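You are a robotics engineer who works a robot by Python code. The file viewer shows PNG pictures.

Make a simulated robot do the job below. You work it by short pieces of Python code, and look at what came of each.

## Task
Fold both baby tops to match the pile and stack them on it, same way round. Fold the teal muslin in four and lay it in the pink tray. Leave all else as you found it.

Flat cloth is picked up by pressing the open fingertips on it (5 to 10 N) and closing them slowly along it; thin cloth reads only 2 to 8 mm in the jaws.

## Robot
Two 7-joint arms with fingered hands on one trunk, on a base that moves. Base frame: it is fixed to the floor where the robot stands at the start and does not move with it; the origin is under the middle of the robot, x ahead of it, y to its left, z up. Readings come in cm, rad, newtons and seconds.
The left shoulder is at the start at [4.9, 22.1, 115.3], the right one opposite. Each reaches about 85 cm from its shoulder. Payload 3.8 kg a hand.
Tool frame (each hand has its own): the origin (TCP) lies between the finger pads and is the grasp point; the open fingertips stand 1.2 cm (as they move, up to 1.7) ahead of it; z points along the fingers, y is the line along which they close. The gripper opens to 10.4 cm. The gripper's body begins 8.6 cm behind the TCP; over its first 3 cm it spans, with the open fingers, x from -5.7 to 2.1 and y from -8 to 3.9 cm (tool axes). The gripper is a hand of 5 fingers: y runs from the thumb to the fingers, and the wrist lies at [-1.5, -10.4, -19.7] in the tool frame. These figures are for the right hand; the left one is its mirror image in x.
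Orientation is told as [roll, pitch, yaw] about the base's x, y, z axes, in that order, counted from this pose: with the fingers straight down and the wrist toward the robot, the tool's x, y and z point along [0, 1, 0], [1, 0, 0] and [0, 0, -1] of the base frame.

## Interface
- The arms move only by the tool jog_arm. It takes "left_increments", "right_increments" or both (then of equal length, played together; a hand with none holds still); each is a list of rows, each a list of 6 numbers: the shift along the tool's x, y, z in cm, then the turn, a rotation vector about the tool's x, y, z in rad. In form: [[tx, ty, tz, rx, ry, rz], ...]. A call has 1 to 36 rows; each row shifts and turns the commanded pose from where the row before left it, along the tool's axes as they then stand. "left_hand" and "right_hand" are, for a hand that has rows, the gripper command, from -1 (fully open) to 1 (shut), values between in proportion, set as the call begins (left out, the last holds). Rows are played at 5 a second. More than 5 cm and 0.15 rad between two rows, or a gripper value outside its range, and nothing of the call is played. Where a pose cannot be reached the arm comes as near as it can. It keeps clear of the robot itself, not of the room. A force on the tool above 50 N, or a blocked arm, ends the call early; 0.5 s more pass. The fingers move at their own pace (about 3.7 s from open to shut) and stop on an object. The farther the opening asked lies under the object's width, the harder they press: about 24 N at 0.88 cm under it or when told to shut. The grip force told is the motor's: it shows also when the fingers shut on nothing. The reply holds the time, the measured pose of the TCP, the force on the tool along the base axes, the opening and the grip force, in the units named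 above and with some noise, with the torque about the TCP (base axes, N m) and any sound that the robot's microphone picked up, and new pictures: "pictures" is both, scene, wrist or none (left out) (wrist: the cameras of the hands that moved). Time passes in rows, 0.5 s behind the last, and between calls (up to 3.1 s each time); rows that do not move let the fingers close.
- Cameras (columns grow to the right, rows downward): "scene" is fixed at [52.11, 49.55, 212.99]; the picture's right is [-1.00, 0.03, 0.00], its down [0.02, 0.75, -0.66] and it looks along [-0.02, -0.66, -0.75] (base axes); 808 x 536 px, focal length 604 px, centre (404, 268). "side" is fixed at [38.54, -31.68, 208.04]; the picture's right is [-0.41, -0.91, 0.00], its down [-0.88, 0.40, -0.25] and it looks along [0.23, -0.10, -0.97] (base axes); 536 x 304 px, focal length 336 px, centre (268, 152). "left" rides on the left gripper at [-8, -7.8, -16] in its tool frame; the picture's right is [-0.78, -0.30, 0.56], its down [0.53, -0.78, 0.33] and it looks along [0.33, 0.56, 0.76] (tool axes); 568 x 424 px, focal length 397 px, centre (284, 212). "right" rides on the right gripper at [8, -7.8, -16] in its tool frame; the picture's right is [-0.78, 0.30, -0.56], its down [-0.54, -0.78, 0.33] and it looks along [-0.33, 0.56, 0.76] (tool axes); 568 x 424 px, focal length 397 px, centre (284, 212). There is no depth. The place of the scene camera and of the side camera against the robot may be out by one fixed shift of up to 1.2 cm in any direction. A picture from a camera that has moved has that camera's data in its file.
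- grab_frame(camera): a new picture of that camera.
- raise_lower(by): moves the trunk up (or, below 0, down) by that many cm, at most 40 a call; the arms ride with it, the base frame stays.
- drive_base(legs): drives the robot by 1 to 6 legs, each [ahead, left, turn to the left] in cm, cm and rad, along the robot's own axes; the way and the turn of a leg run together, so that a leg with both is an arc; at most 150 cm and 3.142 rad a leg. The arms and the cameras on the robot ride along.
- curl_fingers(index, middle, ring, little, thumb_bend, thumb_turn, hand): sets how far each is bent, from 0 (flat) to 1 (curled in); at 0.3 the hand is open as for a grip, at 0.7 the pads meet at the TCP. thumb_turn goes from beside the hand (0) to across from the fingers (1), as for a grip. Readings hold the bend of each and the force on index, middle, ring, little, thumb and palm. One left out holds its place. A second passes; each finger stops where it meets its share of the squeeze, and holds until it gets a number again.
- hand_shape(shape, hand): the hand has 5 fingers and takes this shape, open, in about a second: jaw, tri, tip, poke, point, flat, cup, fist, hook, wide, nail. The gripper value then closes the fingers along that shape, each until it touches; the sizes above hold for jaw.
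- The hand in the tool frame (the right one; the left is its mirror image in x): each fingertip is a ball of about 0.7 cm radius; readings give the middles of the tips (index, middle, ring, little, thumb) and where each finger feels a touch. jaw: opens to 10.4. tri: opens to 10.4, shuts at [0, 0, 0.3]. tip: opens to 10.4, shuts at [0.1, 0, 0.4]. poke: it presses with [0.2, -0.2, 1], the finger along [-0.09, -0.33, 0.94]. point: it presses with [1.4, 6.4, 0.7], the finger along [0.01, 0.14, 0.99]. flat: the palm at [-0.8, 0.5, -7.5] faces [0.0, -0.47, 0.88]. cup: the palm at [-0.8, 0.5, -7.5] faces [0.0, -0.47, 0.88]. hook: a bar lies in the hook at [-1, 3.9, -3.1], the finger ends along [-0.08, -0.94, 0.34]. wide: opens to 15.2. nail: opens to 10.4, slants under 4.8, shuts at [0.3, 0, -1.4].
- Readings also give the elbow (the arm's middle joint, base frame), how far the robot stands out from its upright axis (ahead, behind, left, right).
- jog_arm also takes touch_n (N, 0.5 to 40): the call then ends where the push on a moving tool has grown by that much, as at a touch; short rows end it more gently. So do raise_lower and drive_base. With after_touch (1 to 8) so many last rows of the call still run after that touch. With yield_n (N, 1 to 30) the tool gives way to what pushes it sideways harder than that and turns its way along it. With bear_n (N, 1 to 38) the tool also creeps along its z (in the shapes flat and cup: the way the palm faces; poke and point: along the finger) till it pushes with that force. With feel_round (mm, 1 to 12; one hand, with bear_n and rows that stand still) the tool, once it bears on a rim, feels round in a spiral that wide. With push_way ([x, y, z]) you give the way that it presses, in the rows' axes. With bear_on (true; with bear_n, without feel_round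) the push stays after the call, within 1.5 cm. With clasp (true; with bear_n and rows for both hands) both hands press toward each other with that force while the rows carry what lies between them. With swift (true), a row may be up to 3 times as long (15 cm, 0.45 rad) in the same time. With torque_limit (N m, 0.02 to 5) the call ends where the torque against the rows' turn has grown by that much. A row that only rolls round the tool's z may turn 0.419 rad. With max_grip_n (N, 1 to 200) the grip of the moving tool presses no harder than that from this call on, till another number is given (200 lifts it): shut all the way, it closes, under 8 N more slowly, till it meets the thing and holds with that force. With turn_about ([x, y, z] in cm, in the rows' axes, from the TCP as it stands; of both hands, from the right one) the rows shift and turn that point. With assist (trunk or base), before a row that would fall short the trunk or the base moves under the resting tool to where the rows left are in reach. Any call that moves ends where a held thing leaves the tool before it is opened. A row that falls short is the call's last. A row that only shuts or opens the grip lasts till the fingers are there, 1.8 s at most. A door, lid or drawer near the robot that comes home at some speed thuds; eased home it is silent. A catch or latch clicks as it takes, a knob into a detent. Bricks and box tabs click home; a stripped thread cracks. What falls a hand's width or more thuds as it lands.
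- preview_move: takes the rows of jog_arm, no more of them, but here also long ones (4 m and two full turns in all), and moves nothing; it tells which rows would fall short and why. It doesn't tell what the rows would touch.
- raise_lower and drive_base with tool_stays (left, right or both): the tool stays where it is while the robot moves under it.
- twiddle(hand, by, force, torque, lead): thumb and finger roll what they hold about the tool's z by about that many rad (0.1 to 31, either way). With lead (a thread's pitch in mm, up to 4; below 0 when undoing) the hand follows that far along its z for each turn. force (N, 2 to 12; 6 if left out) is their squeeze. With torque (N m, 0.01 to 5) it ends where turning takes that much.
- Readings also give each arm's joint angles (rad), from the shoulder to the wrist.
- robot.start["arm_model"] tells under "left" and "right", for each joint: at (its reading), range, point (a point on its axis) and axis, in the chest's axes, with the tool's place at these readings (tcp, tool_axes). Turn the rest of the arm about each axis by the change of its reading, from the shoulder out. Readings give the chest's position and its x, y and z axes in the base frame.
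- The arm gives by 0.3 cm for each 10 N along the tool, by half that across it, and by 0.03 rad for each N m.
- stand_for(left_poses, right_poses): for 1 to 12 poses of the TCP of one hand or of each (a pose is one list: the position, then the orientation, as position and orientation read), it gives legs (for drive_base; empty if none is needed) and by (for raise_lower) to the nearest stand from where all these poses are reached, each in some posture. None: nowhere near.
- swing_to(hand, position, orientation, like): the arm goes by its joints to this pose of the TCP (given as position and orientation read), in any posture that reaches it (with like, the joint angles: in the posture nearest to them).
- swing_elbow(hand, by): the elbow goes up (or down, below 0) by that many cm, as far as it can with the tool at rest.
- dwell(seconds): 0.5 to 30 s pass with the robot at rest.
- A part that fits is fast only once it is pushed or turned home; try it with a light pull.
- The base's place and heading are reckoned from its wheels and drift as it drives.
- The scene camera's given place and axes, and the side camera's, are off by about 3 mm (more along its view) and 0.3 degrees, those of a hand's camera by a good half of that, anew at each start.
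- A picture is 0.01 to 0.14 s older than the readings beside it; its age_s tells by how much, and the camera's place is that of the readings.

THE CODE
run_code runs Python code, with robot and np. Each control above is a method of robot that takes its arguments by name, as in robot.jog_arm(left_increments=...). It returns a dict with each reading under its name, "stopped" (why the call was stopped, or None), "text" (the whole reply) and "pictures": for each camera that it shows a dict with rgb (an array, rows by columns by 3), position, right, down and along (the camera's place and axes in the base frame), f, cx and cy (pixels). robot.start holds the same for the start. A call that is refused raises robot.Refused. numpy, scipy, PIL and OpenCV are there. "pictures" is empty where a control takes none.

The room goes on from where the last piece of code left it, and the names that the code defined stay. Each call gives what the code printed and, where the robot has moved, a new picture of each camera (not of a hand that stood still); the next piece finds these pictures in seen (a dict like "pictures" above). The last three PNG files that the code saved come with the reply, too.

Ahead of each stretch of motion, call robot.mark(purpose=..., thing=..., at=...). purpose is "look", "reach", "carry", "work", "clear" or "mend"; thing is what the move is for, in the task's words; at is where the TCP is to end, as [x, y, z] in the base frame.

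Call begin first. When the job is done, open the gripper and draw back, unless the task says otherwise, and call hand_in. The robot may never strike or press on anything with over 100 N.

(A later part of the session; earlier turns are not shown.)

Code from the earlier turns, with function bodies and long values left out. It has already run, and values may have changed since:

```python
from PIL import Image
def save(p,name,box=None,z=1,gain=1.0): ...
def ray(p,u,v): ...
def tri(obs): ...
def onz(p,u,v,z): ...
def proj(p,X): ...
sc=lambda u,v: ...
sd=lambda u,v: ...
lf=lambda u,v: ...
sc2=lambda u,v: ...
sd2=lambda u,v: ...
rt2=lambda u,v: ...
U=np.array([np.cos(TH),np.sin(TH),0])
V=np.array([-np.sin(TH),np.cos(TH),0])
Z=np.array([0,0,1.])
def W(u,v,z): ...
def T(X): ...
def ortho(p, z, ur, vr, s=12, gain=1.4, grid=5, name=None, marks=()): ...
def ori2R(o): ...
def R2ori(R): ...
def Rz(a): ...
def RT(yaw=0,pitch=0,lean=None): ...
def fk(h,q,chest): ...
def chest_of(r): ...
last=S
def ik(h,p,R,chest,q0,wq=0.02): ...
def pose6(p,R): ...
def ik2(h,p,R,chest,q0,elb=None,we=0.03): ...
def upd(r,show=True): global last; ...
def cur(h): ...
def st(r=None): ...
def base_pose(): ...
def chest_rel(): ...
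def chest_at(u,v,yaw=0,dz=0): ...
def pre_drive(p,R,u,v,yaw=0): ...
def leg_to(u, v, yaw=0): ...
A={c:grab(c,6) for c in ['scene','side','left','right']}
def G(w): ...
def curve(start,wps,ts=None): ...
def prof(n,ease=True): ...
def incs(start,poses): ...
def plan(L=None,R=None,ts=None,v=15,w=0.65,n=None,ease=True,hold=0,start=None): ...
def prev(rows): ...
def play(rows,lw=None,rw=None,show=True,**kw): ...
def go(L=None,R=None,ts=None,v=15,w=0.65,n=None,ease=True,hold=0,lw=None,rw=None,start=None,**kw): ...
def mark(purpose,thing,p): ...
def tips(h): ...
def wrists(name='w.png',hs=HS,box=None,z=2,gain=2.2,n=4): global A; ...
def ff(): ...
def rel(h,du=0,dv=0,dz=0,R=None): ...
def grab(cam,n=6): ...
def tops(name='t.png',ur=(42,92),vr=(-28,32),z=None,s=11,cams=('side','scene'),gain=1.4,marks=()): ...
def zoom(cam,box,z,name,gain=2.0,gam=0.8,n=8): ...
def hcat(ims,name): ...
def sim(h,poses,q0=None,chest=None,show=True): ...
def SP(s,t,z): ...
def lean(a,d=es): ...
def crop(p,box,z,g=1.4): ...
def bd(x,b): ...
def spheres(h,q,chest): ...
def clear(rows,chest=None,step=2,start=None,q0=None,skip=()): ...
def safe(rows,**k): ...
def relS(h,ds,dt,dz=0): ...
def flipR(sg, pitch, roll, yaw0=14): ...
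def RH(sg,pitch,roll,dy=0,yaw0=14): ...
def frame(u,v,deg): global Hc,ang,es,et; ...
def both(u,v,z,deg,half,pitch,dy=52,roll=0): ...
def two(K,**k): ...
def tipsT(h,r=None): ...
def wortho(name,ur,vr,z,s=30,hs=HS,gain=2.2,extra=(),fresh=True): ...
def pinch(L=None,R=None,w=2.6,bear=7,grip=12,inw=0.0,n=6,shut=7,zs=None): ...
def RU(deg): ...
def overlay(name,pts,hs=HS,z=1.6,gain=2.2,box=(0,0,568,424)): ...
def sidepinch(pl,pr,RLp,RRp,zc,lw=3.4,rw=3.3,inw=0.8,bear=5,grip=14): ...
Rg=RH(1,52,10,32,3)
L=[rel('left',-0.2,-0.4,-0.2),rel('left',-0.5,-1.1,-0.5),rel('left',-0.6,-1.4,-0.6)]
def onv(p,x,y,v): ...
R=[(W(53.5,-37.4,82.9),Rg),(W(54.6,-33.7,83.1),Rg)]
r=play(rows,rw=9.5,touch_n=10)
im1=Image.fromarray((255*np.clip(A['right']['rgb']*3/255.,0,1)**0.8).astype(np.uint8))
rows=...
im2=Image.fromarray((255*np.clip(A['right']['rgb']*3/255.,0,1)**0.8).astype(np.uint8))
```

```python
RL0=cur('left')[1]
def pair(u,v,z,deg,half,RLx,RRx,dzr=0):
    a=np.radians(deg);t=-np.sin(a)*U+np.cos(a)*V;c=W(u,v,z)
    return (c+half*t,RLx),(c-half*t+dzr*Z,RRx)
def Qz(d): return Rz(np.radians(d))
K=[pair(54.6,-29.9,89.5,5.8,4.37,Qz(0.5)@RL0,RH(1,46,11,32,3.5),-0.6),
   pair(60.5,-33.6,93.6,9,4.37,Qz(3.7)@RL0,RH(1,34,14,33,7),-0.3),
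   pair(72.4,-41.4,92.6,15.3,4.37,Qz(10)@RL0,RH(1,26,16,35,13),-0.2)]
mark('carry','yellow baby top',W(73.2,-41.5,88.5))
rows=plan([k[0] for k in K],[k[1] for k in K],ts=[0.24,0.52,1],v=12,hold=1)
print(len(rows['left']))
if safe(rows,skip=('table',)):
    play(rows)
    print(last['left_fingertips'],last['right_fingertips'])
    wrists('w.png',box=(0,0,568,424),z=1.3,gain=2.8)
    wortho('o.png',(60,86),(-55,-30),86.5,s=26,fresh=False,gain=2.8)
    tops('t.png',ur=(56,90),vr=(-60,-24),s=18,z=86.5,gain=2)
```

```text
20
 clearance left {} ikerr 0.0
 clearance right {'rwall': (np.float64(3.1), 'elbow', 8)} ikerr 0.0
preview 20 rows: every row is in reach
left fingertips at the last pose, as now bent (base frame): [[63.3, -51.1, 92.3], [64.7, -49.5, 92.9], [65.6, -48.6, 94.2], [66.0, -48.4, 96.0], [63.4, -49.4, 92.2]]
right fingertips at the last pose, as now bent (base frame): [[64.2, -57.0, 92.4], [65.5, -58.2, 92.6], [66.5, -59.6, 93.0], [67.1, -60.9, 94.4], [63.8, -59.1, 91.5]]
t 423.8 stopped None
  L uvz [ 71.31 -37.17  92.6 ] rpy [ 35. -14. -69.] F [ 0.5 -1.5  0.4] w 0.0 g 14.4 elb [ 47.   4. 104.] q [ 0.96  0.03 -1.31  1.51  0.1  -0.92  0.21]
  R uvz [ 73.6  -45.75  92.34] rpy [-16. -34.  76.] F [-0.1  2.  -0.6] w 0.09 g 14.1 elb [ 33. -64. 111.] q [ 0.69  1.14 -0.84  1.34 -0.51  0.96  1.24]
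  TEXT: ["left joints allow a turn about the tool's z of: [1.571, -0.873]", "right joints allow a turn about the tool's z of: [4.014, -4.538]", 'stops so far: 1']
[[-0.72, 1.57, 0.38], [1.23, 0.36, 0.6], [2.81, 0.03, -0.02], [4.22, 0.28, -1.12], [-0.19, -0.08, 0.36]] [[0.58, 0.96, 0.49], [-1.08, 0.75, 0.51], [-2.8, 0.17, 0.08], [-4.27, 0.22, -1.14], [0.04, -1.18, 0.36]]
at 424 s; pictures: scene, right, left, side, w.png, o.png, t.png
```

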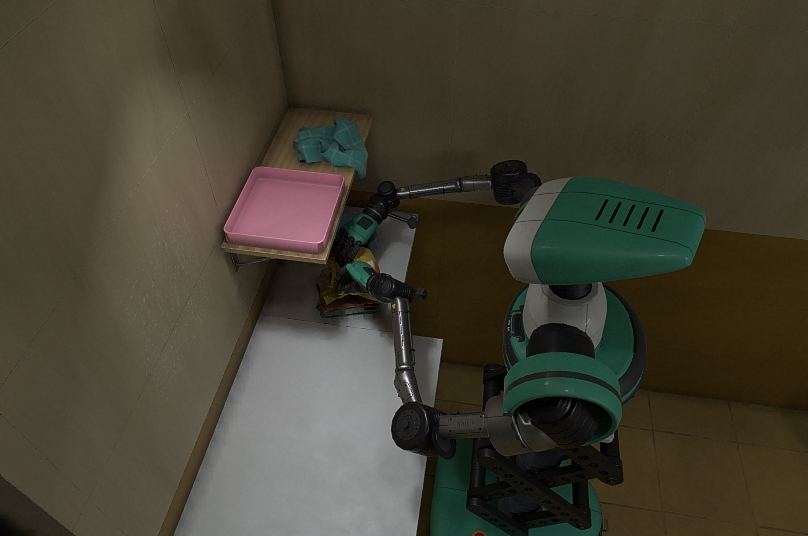

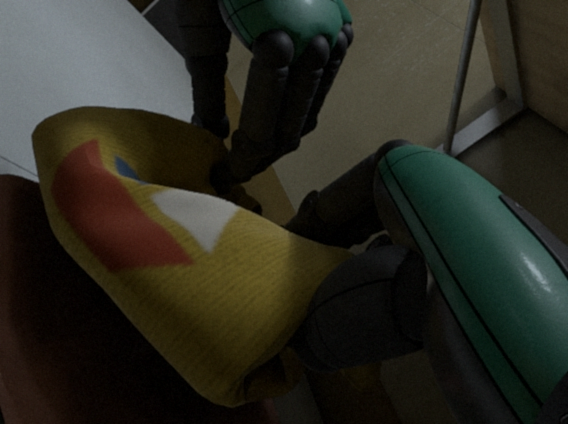

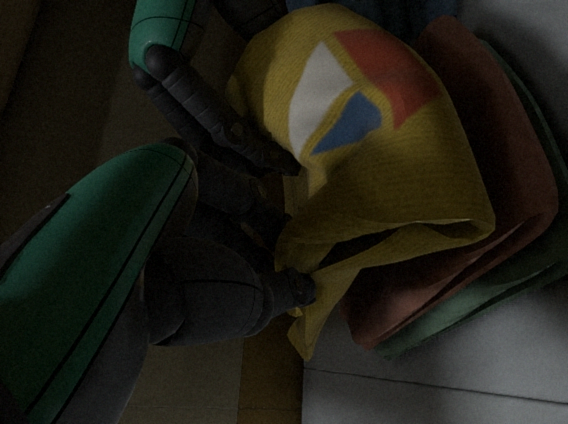

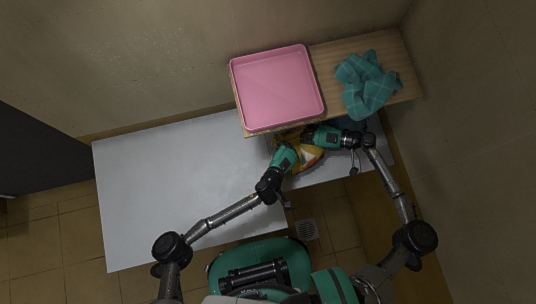

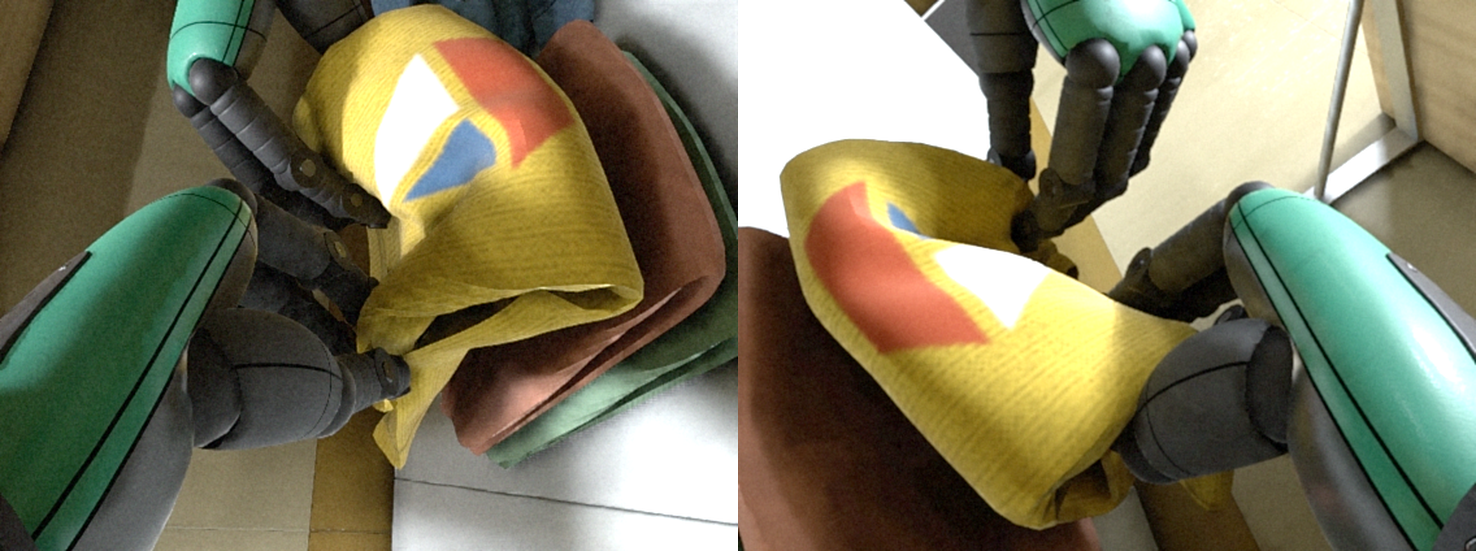

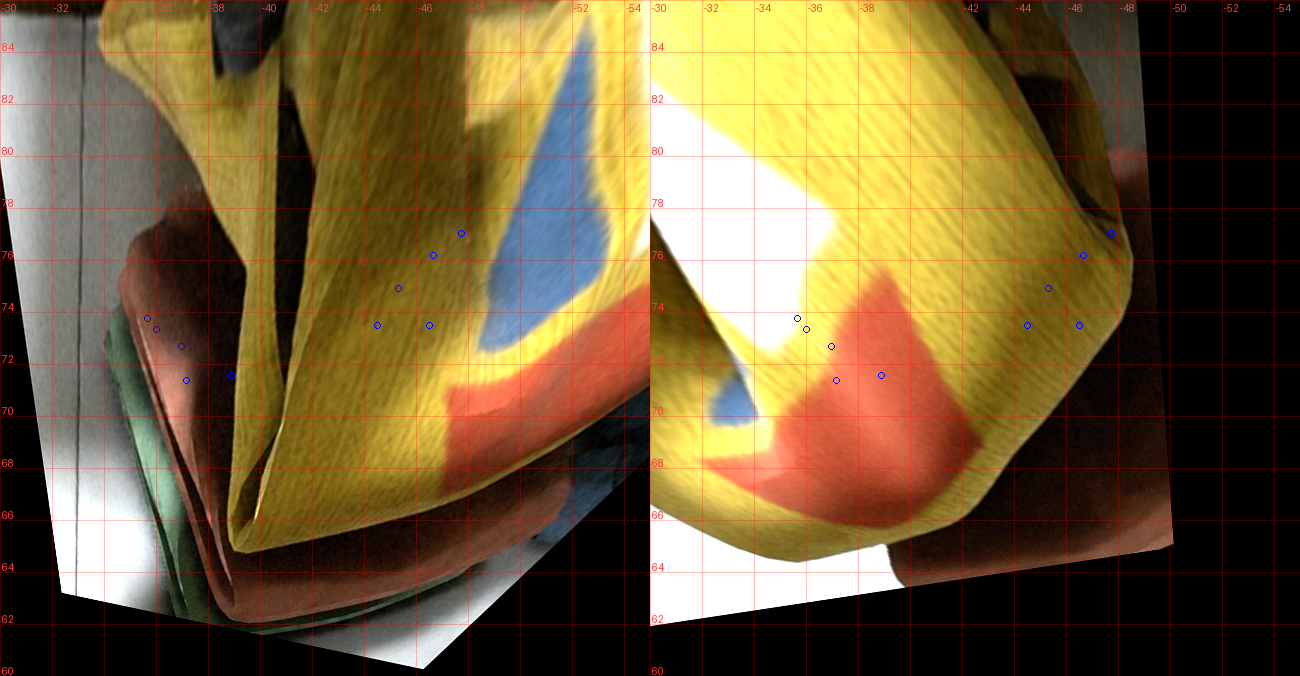

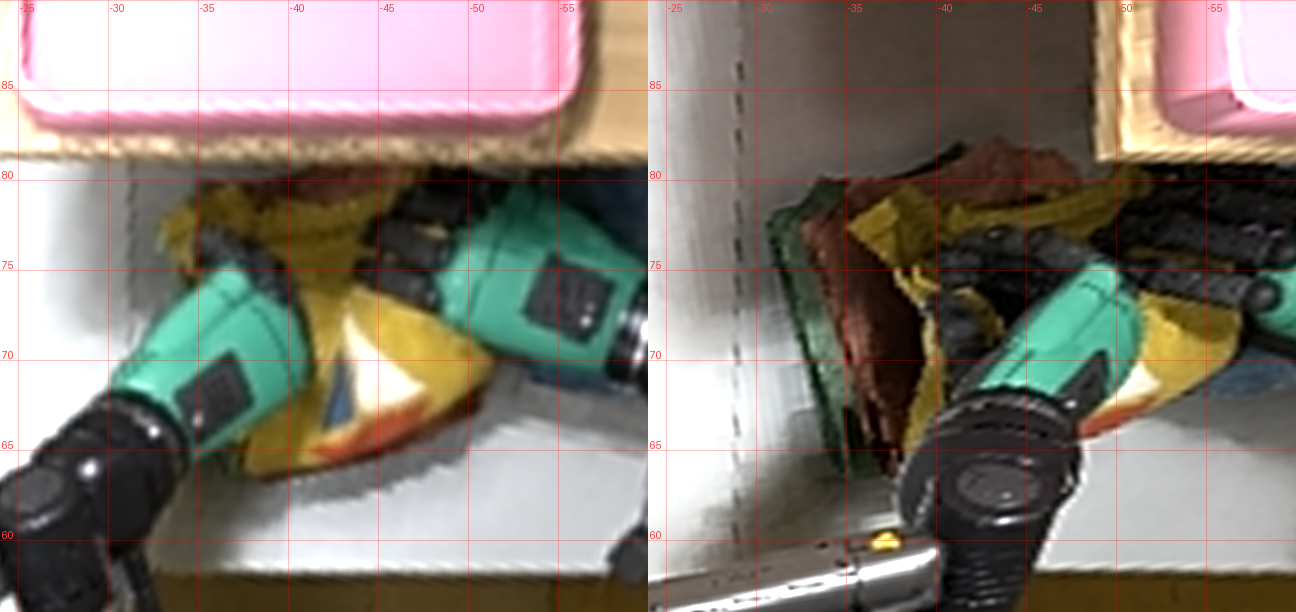

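```python
k=pair(72.8,-41.6,88.7,12.5,4.45,Qz(7.2)@RL0,RH(1,30,16,35,10.2),-0.1)
k1=pair(72.75,-41.55,90.8,12.8,4.4,Qz(7.5)@RL0,RH(1,28,16,35,10.5),-0.15)
rows=plan([k1[0],k[0]],[k1[1],k[1]],ts=[0.5,1],n=8,hold=1)
if safe(rows):
    play(rows,touch_n=4)
    wrists('w.png',box=(0,0,568,424),z=1.3,gain=2.8)
    tops('t.png',ur=(56,90),vr=(-60,-24),s=18,z=87.5,gain=2)
```

```text
clearance left {} ikerr 0.0
 clearance right {} ikerr 0.0
preview 9 rows: every row is in reach
left fingertips at the last pose, as now bent (base frame): [[63.7, -51.3, 88.4], [65.2, -49.8, 89.0], [66.1, -48.9, 90.3], [66.5, -48.7, 92.1], [63.9, -49.6, 88.3]]
right fingertips at the last pose, as now bent (base frame): [[64.3, -57.3, 88.7], [65.6, -58.4, 88.9], [66.6, -59.9, 89.3], [67.1, -61.3, 90.6], [64.0, -59.2, 87.7]]
t 426.0 stopped None
  L uvz [ 71.77 -37.24  88.72] rpy [ 35. -14. -72.] F [ 0.  -1.9  1.9] w 0.0 g 13.6 elb [ 46.   4. 103.] q [ 0.93  0.04 -1.34  1.42  0.1  -0.79  0.18]
  R uvz [ 73.72 -45.94  88.67] rpy [-17. -38.  75.] F [0.1 1.3 0.4] w 0.09 g 14.5 elb [ 33. -63. 109.] q [ 0.61  1.06 -0.81  1.23 -0.43  0.99  1.1 ]
  TEXT: ["left joints allow a turn about the tool's z of: [1.571, -0.873]", "right joints allow a turn about the tool's z of: [4.189, -4.189]", 'stops so far: 1']
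at 426 s; pictures: scene, right, left, side, w.png, t.png
```

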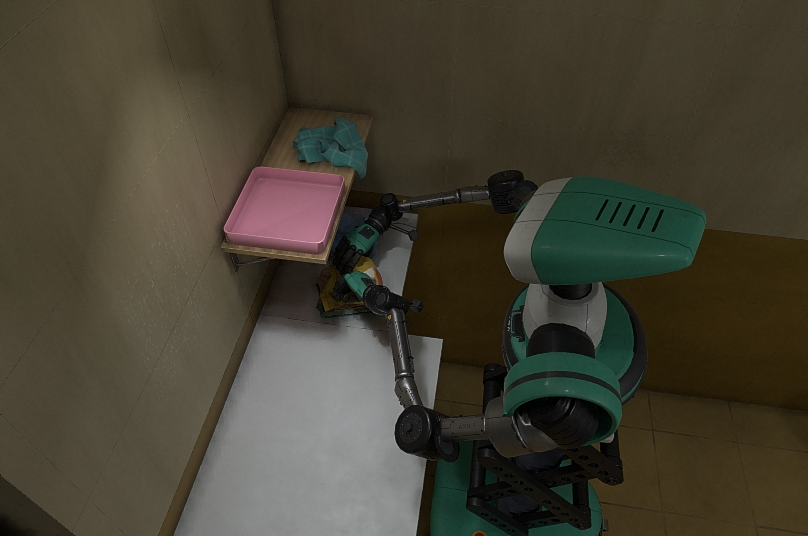

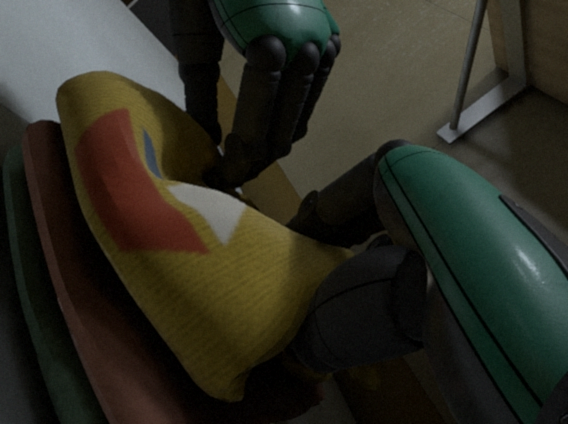

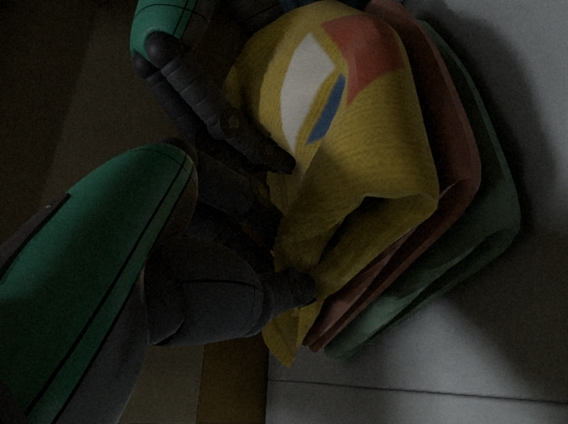

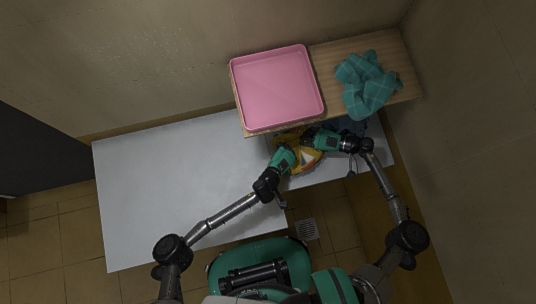

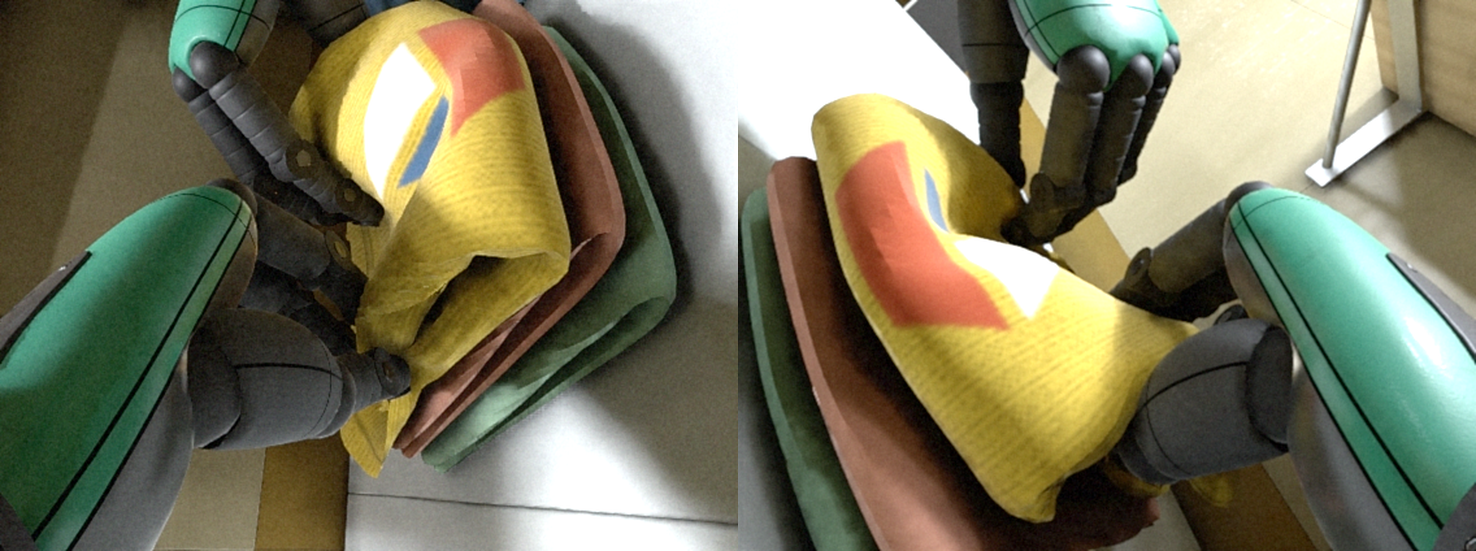

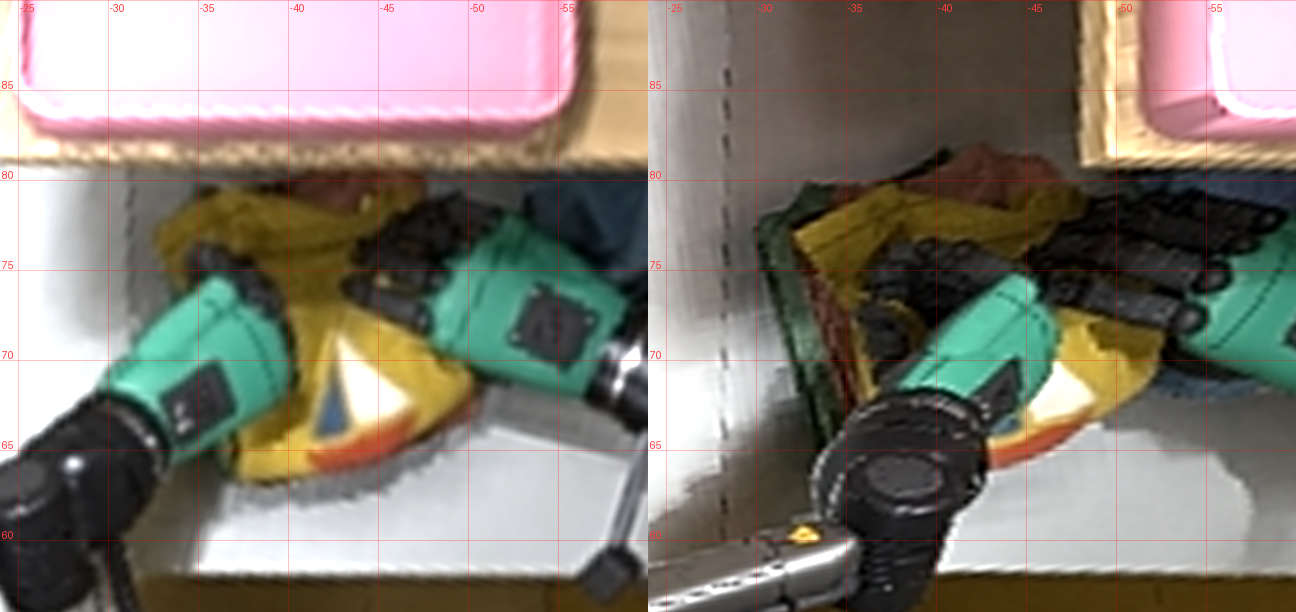

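```python
mark('clear','yellow baby top',W(70,-54,94))
R=[(W(73.65,-46.8,89.4),RH(1,36,16,35,10.2)),(W(73.4,-50.3,90.4),RH(1,42,16,35,10.2))]
rows=plan(None,R,ts=[0.5,1],n=10)
if safe(rows):
    play(rows,rw=4.5)
    RLc=cur('left')[1]
    L=[(W(71.7,-36.7,89.3),RLc),(W(71.2,-34.6,90.8),RLc),(W(68,-29,95),RLc)]
    R=[(W(73.0,-51.6,91.2),RH(1,41,16,35,10.2)),(W(71.5,-53.3,93),RH(1,38,16,38,10.2)),(W(68.5,-55,96),RH(1,32,14,45,10.2))]
    rows=plan(L,R,ts=[0.36,0.66,1],n=13)
    if safe(rows):
        play(rows,lw=3.4)
    wrists('w.png',box=(0,0,568,424),z=1.3,gain=2.8)
    tops('t.png',ur=(56,90),vr=(-60,-24),s=18,z=88,gain=2)
```

```text
clearance right {'rwall': (np.float64(1.4), 'wrist', 9)} ikerr 0.0
preview 10 rows: every row is in reach
right fingertips at the last pose, as now bent (base frame): [[63.1, -61.6, 90.6], [64.4, -62.7, 90.8], [65.4, -64.2, 91.1], [65.9, -65.8, 92.2], [63.0, -63.3, 89.2]]
t 428.4 stopped None
  L uvz [ 71.8  -37.22  88.71] rpy [ 35. -14. -72.] F [-0.1 -0.1  1.5] w 0.0 g 14.4 elb [ 46.   4. 103.] q [ 0.93  0.04 -1.34  1.42  0.1  -0.79  0.18]
  R uvz [ 73.45 -50.33  90.3 ] rpy [-21. -50.  81.] F [ 0.2  0.2 -0.6] w 4.53 g 0.2 elb [ 36. -61. 107.] q [ 0.65  0.94 -0.74  0.88 -0.32  1.35  0.98]
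  TEXT: ["right joints allow a turn about the tool's z of: [4.538, -4.189]", 'stops so far: 1']
 clearance left {} ikerr 0.0
 clearance right {'rwall': (np.float64(-0.7), 'wrist', 8)} ikerr 0.0
preview 13 rows: every row is in reach
left fingertips at the last pose, as now bent (base frame): [[61.5, -42.5, 94.7], [63.0, -41.0, 95.3], [63.8, -40.1, 96.6], [64.3, -40.0, 98.4], [61.6, -40.8, 94.7]]
right fingertips at the last pose, as now bent (base frame): [[58.6, -64.1, 97.6], [59.7, -65.3, 97.9], [60.7, -66.6, 98.4], [61.1, -68.0, 99.8], [56.1, -68.2, 93.8]]
at 428 s; pictures: scene, right, side, w.png, t.png
```

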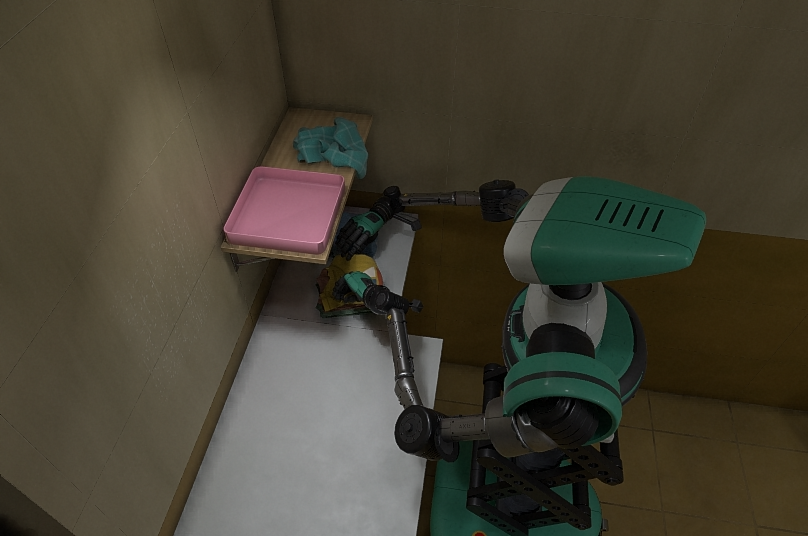

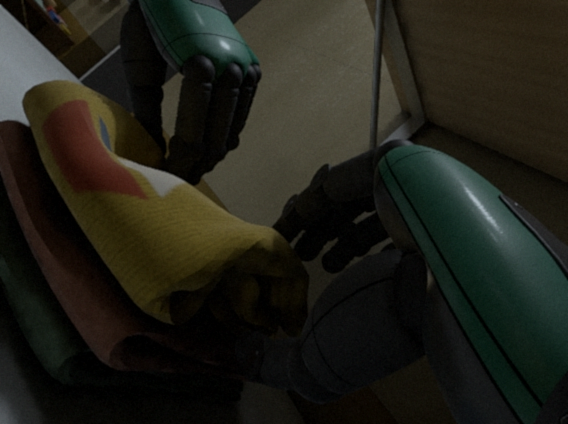

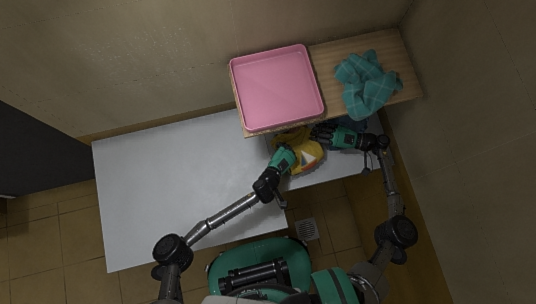

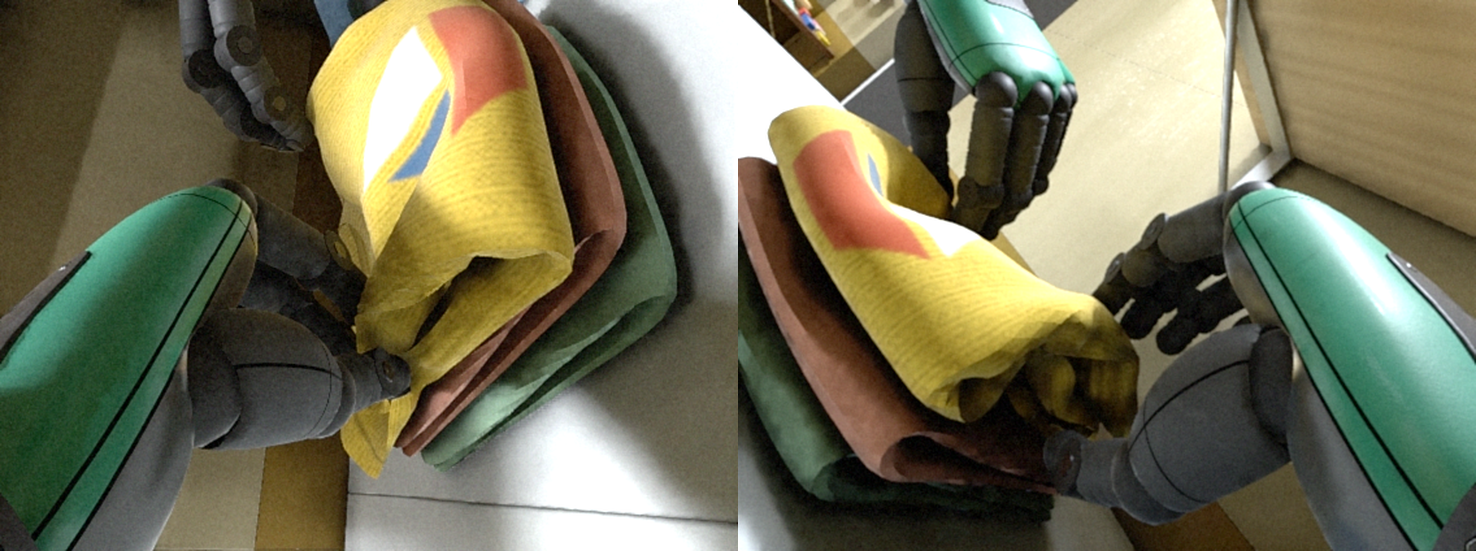

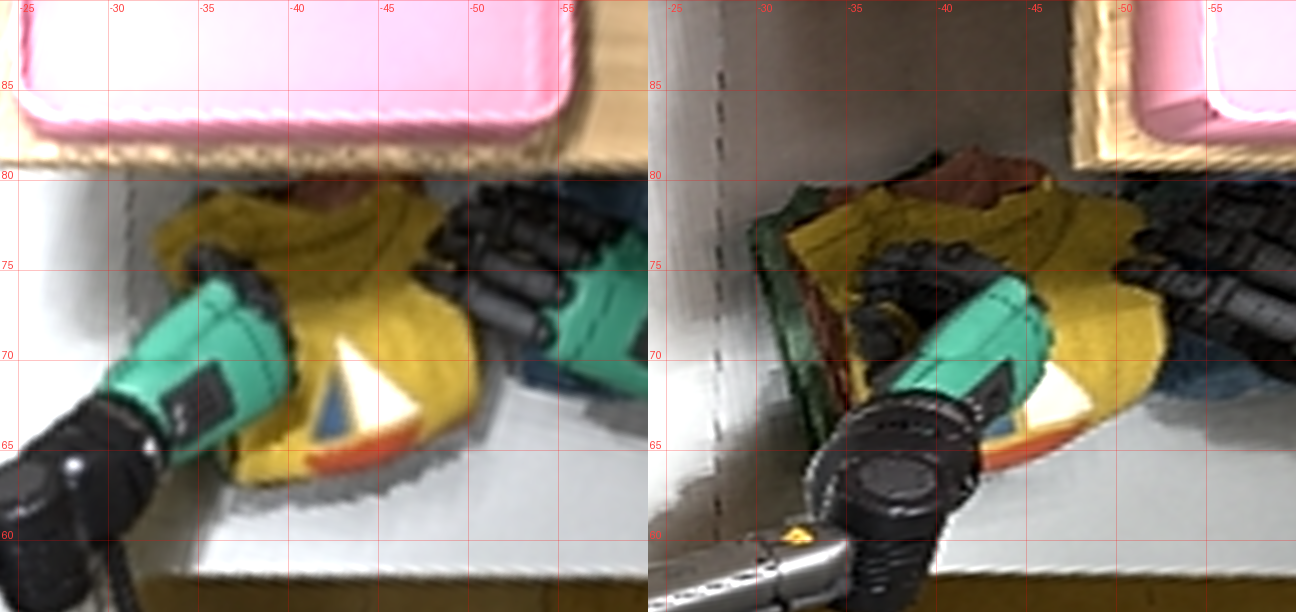

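```python
zoom('right',(100,150,400,424),4,'z.png',gain=4.5,n=12)
print(tipsT('right'),tipsT('left'))
for px in [(275,228),(305,280),(300,330),(170,322),(180,290),(230,262),(240,330)]:
    print(px,[onv(A['right'],*px,v).round(1) for v in(-48,-49.5,-51)])
```

```text
[array([ 73.41, -47.92,  92.15]), array([ 74.96, -48.63,  92.57]), array([ 76.25, -49.54,  93.18]), array([ 77.01, -50.84,  94.47]), array([ 73.22, -52.15,  87.79])] [array([ 71.97, -38.95,  88.39]), array([ 73.18, -37.09,  89.  ]), array([ 73.87, -36.17,  90.29]), array([ 74.32, -35.84,  92.01]), array([ 71.85, -37.22,  88.3 ])]
(275, 228) [array([ 72.8, -48. ,  92.1]), array([ 71.2, -49.5,  92.1]), array([ 69.7, -51. ,  92.1])]
(305, 280) [array([ 77.9, -48. ,  91.3]), array([ 75.8, -49.5,  91.4]), array([ 73.7, -51. ,  91.5])]
(300, 330) [array([ 81.7, -48. ,  88.7]), array([ 79.2, -49.5,  89.1]), array([ 76.7, -51. ,  89.4])]
(170, 322) [array([ 72.7, -48. ,  85. ]), array([ 71.2, -49.5,  85.7]), array([ 69.6, -51. ,  86.5])]
(180, 290) [array([ 71.5, -48. ,  86.6]), array([ 70.1, -49.5,  87.2]), array([ 68.7, -51. ,  87.8])]
(230, 262) [array([ 72.4, -48. ,  89.2]), array([ 70.9, -49.5,  89.6]), array([ 69.4, -51. ,  89.9])]
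(240, 330) [array([ 77.2, -48. ,  86.5]), array([ 75.2, -49.5,  87.1]), array([ 73.1, -51. ,  87.7])]
at 428 s; pictures: z.png
```

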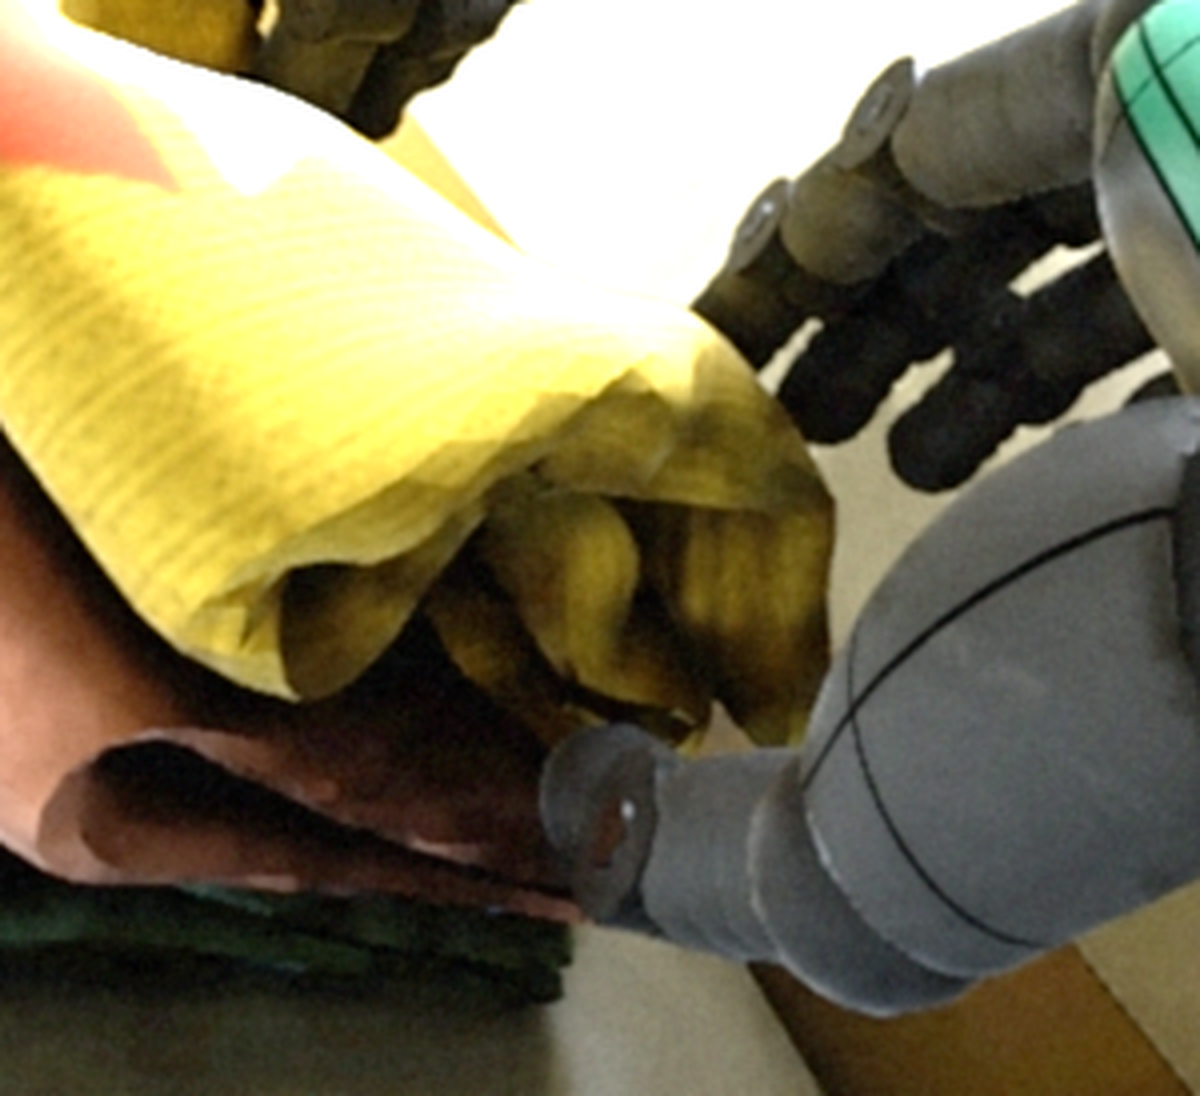

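```python
RLc=cur('left')[1]
L=[(W(71.7,-36.7,89.3),RLc),(W(71.2,-34.6,90.8),RLc),(W(68,-30,95),RLc)]
R=[(W(72.8,-51.1,91.4),RH(1,38,16,39,10.2)),(W(71.8,-51.6,93.4),RH(1,32,16,45,10.2)),(W(70.5,-51,96),RH(1,24,14,52,10.2))]
rows=plan(L,R,ts=[0.36,0.66,1],n=13)
if safe(rows):
    play(rows,lw=3.4)
    wrists('w.png',box=(0,0,568,424),z=1.3,gain=2.8)
    tops('t.png',ur=(56,90),vr=(-60,-24),s=18,z=88,gain=2)
```

```text
clearance left {} ikerr 0.0
 clearance right {'rwall': (np.float64(1.3), 'wrist', 0)} ikerr 0.0
preview 13 rows: every row is in reach
left fingertips at the last pose, as now bent (base frame): [[61.3, -43.5, 94.7], [62.8, -42.0, 95.3], [63.7, -41.1, 96.6], [64.1, -40.9, 98.4], [61.4, -41.8, 94.7]]
right fingertips at the last pose, as now bent (base frame): [[61.8, -60.6, 97.3], [62.8, -62.0, 97.6], [63.6, -63.4, 98.1], [63.9, -64.8, 99.5], [58.4, -64.5, 94.0]]
t 431.4 stopped None
  L uvz [ 68.   -30.06  94.99] rpy [ 35. -14. -72.] F [0.  0.2 0.3] w 3.44 g 0.0 elb [ 46.  12. 104.] q [ 0.95  0.31 -1.29  1.87  0.21 -0.99  0.17]
  R uvz [ 70.49 -51.01  96.03] rpy [-10. -34.  53.] F [ 0.1 -0.1 -0.6] w 4.53 g 0.2 elb [ 27. -67. 119.] q [ 0.34  1.51 -0.65  1.68 -0.1   0.59  1.19]
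  TEXT: ["left joints allow a turn about the tool's z of: [3.142, -1.396]", "right joints allow a turn about the tool's z of: [0.349, -4.712]", 'stops so far: 1']
at 431 s; pictures: scene, right, left, side, w.png, t.png
```

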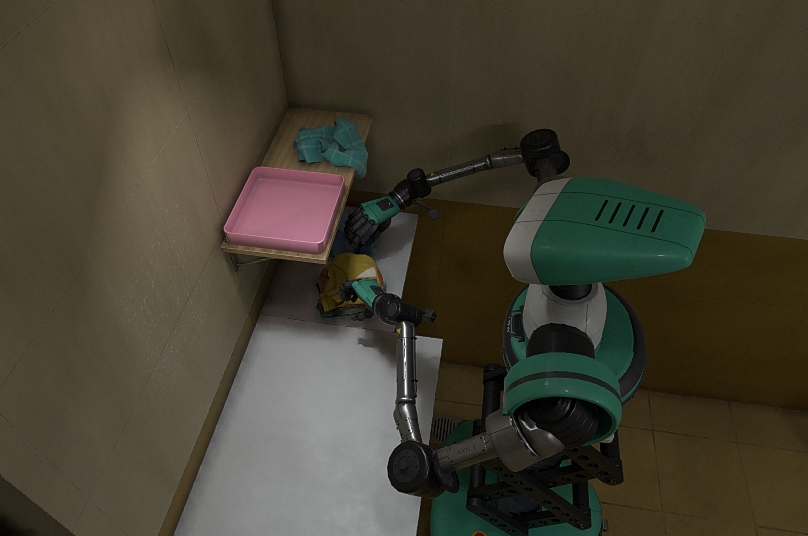

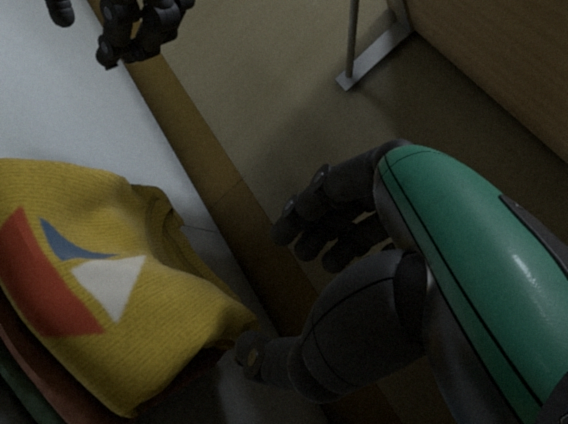

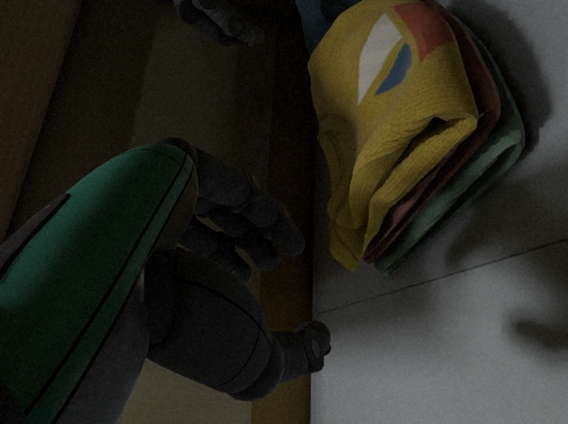

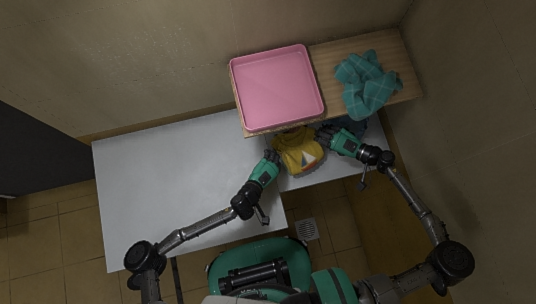

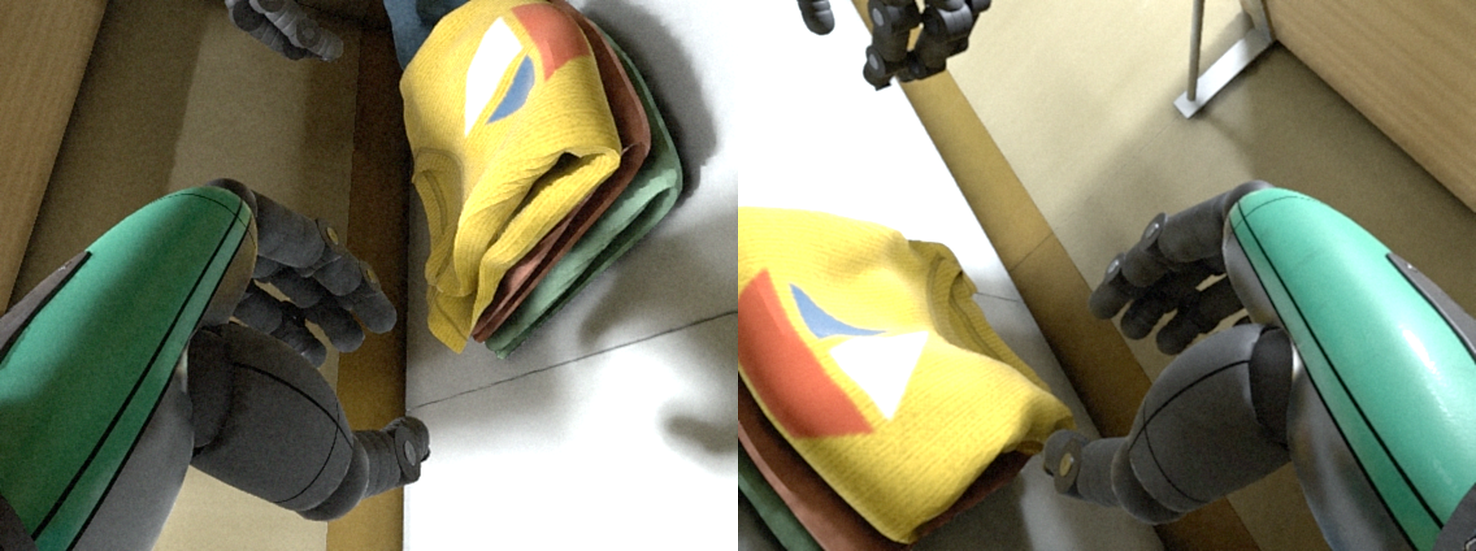

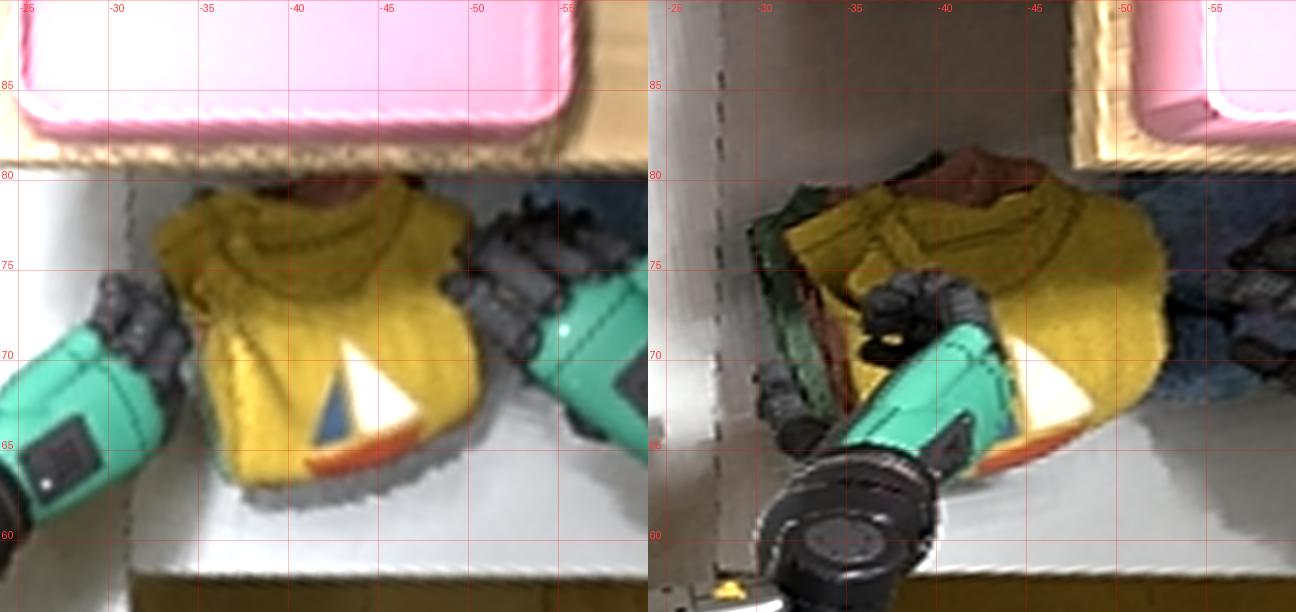

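```python
def bytip(h,u,v,z,R,k=1):
    return (W(u,v,z)-R@np.array(last[h+'_fingertips'][k]),R)
RLs=RH(-1,28,12,20,15);RRs=RH(1,28,10,43,15)
L=[bytip('left',71.3,-38.2,93,RLs),bytip('left',71.9,-40.0,89.9,RLs),bytip('left',71.6,-38.9,88.8,RLs),bytip('left',70.9,-36.2,88.6,RLs),bytip('left',70.3,-33.9,88.8,RLs),bytip('left',69,-31,92.5,RLs)]
R=[bytip('right',73.3,-47,94,RRs),bytip('right',73.3,-45.6,91.2,RRs),bytip('right',73.5,-46.3,89.3,RRs),bytip('right',73.9,-47.8,88.7,RRs),bytip('right',74.2,-49,88.8,RRs),bytip('right',73.5,-49.7,93.5,RRs)]
for h,K in(('left',L),('right',R)):
    print(h,[T(p+Rr@np.array(last[h+'_fingertips'][4])).round(1) for p,Rr in K])
rows=plan(L,R,ts=[0.27,0.43,0.54,0.68,0.8,1],n=26,ease=False)
a=np.vstack(list(rows.values()));print(np.linalg.norm(a[:,:3],axis=1).max(),np.linalg.norm(a[:,3:],axis=1).max())
mark('work','yellow baby top',L[4][0])
if safe(rows):
    play(rows)
    wrists('w.png',box=(0,0,568,424),z=1.3,gain=2.8)
    tops('t.png',ur=(56,90),vr=(-60,-24),s=18,z=88,gain=2)
```

```text
left [array([ 68.3, -35.1,  90.3]), array([ 68.9, -36.9,  87.2]), array([ 68.6, -35.8,  86.1]), array([ 67.9, -33.1,  85.9]), array([ 67.3, -30.8,  86.1]), array([ 66. , -27.9,  89.8])]
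right [array([ 70.2, -51.1,  90.6]), array([ 70.2, -49.7,  87.8]), array([ 70.4, -50.4,  85.9]), array([ 70.8, -51.9,  85.3]), array([ 71.1, -53.1,  85.4]), array([ 70.4, -53.8,  90.1])]
1.4142396066313843 0.06539259249589167
 clearance left {} ikerr 0.0
 clearance right {'rwall': (np.float64(2.5), 'wrist', 25)} ikerr 0.0
preview 26 rows: every row is in reach
left fingertips at the last pose, as now bent (base frame): [[60.7, -43.6, 92.2], [62.2, -42.9, 92.5], [63.6, -42.1, 93.1], [64.5, -41.2, 94.7], [60.0, -39.3, 89.9]]
right fingertips at the last pose, as now bent (base frame): [[62.0, -61.1, 93.4], [63.3, -62.1, 93.6], [64.5, -63.3, 94.0], [65.1, -64.6, 95.4], [59.6, -65.6, 90.0]]
t 437.1 stopped None
  L uvz [ 66.9  -29.61  91.41] rpy [ 13. -31. -62.] F [ 0.5 -0.6  0.2] w 3.44 g 0.0 elb [ 41.  15. 100.] q [ 0.71  0.43 -1.17  1.86  0.21 -0.59  0.37]
  R uvz [ 71.39 -51.55  92.07] rpy [ -9. -34.  66.] F [ 0.5  0.1 -0.6] w 4.56 g 0.1 elb [ 31. -65. 112.] q [ 0.55  1.22 -0.72  1.3  -0.45  1.01  1.29]
  TEXT: ["left joints allow a turn about the tool's z of: [0.698, -1.047]", "right joints allow a turn about the tool's z of: [4.014, -4.887]", 'stops so far: 1']
at 437 s; pictures: scene, right, left, side, w.png, t.png
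```

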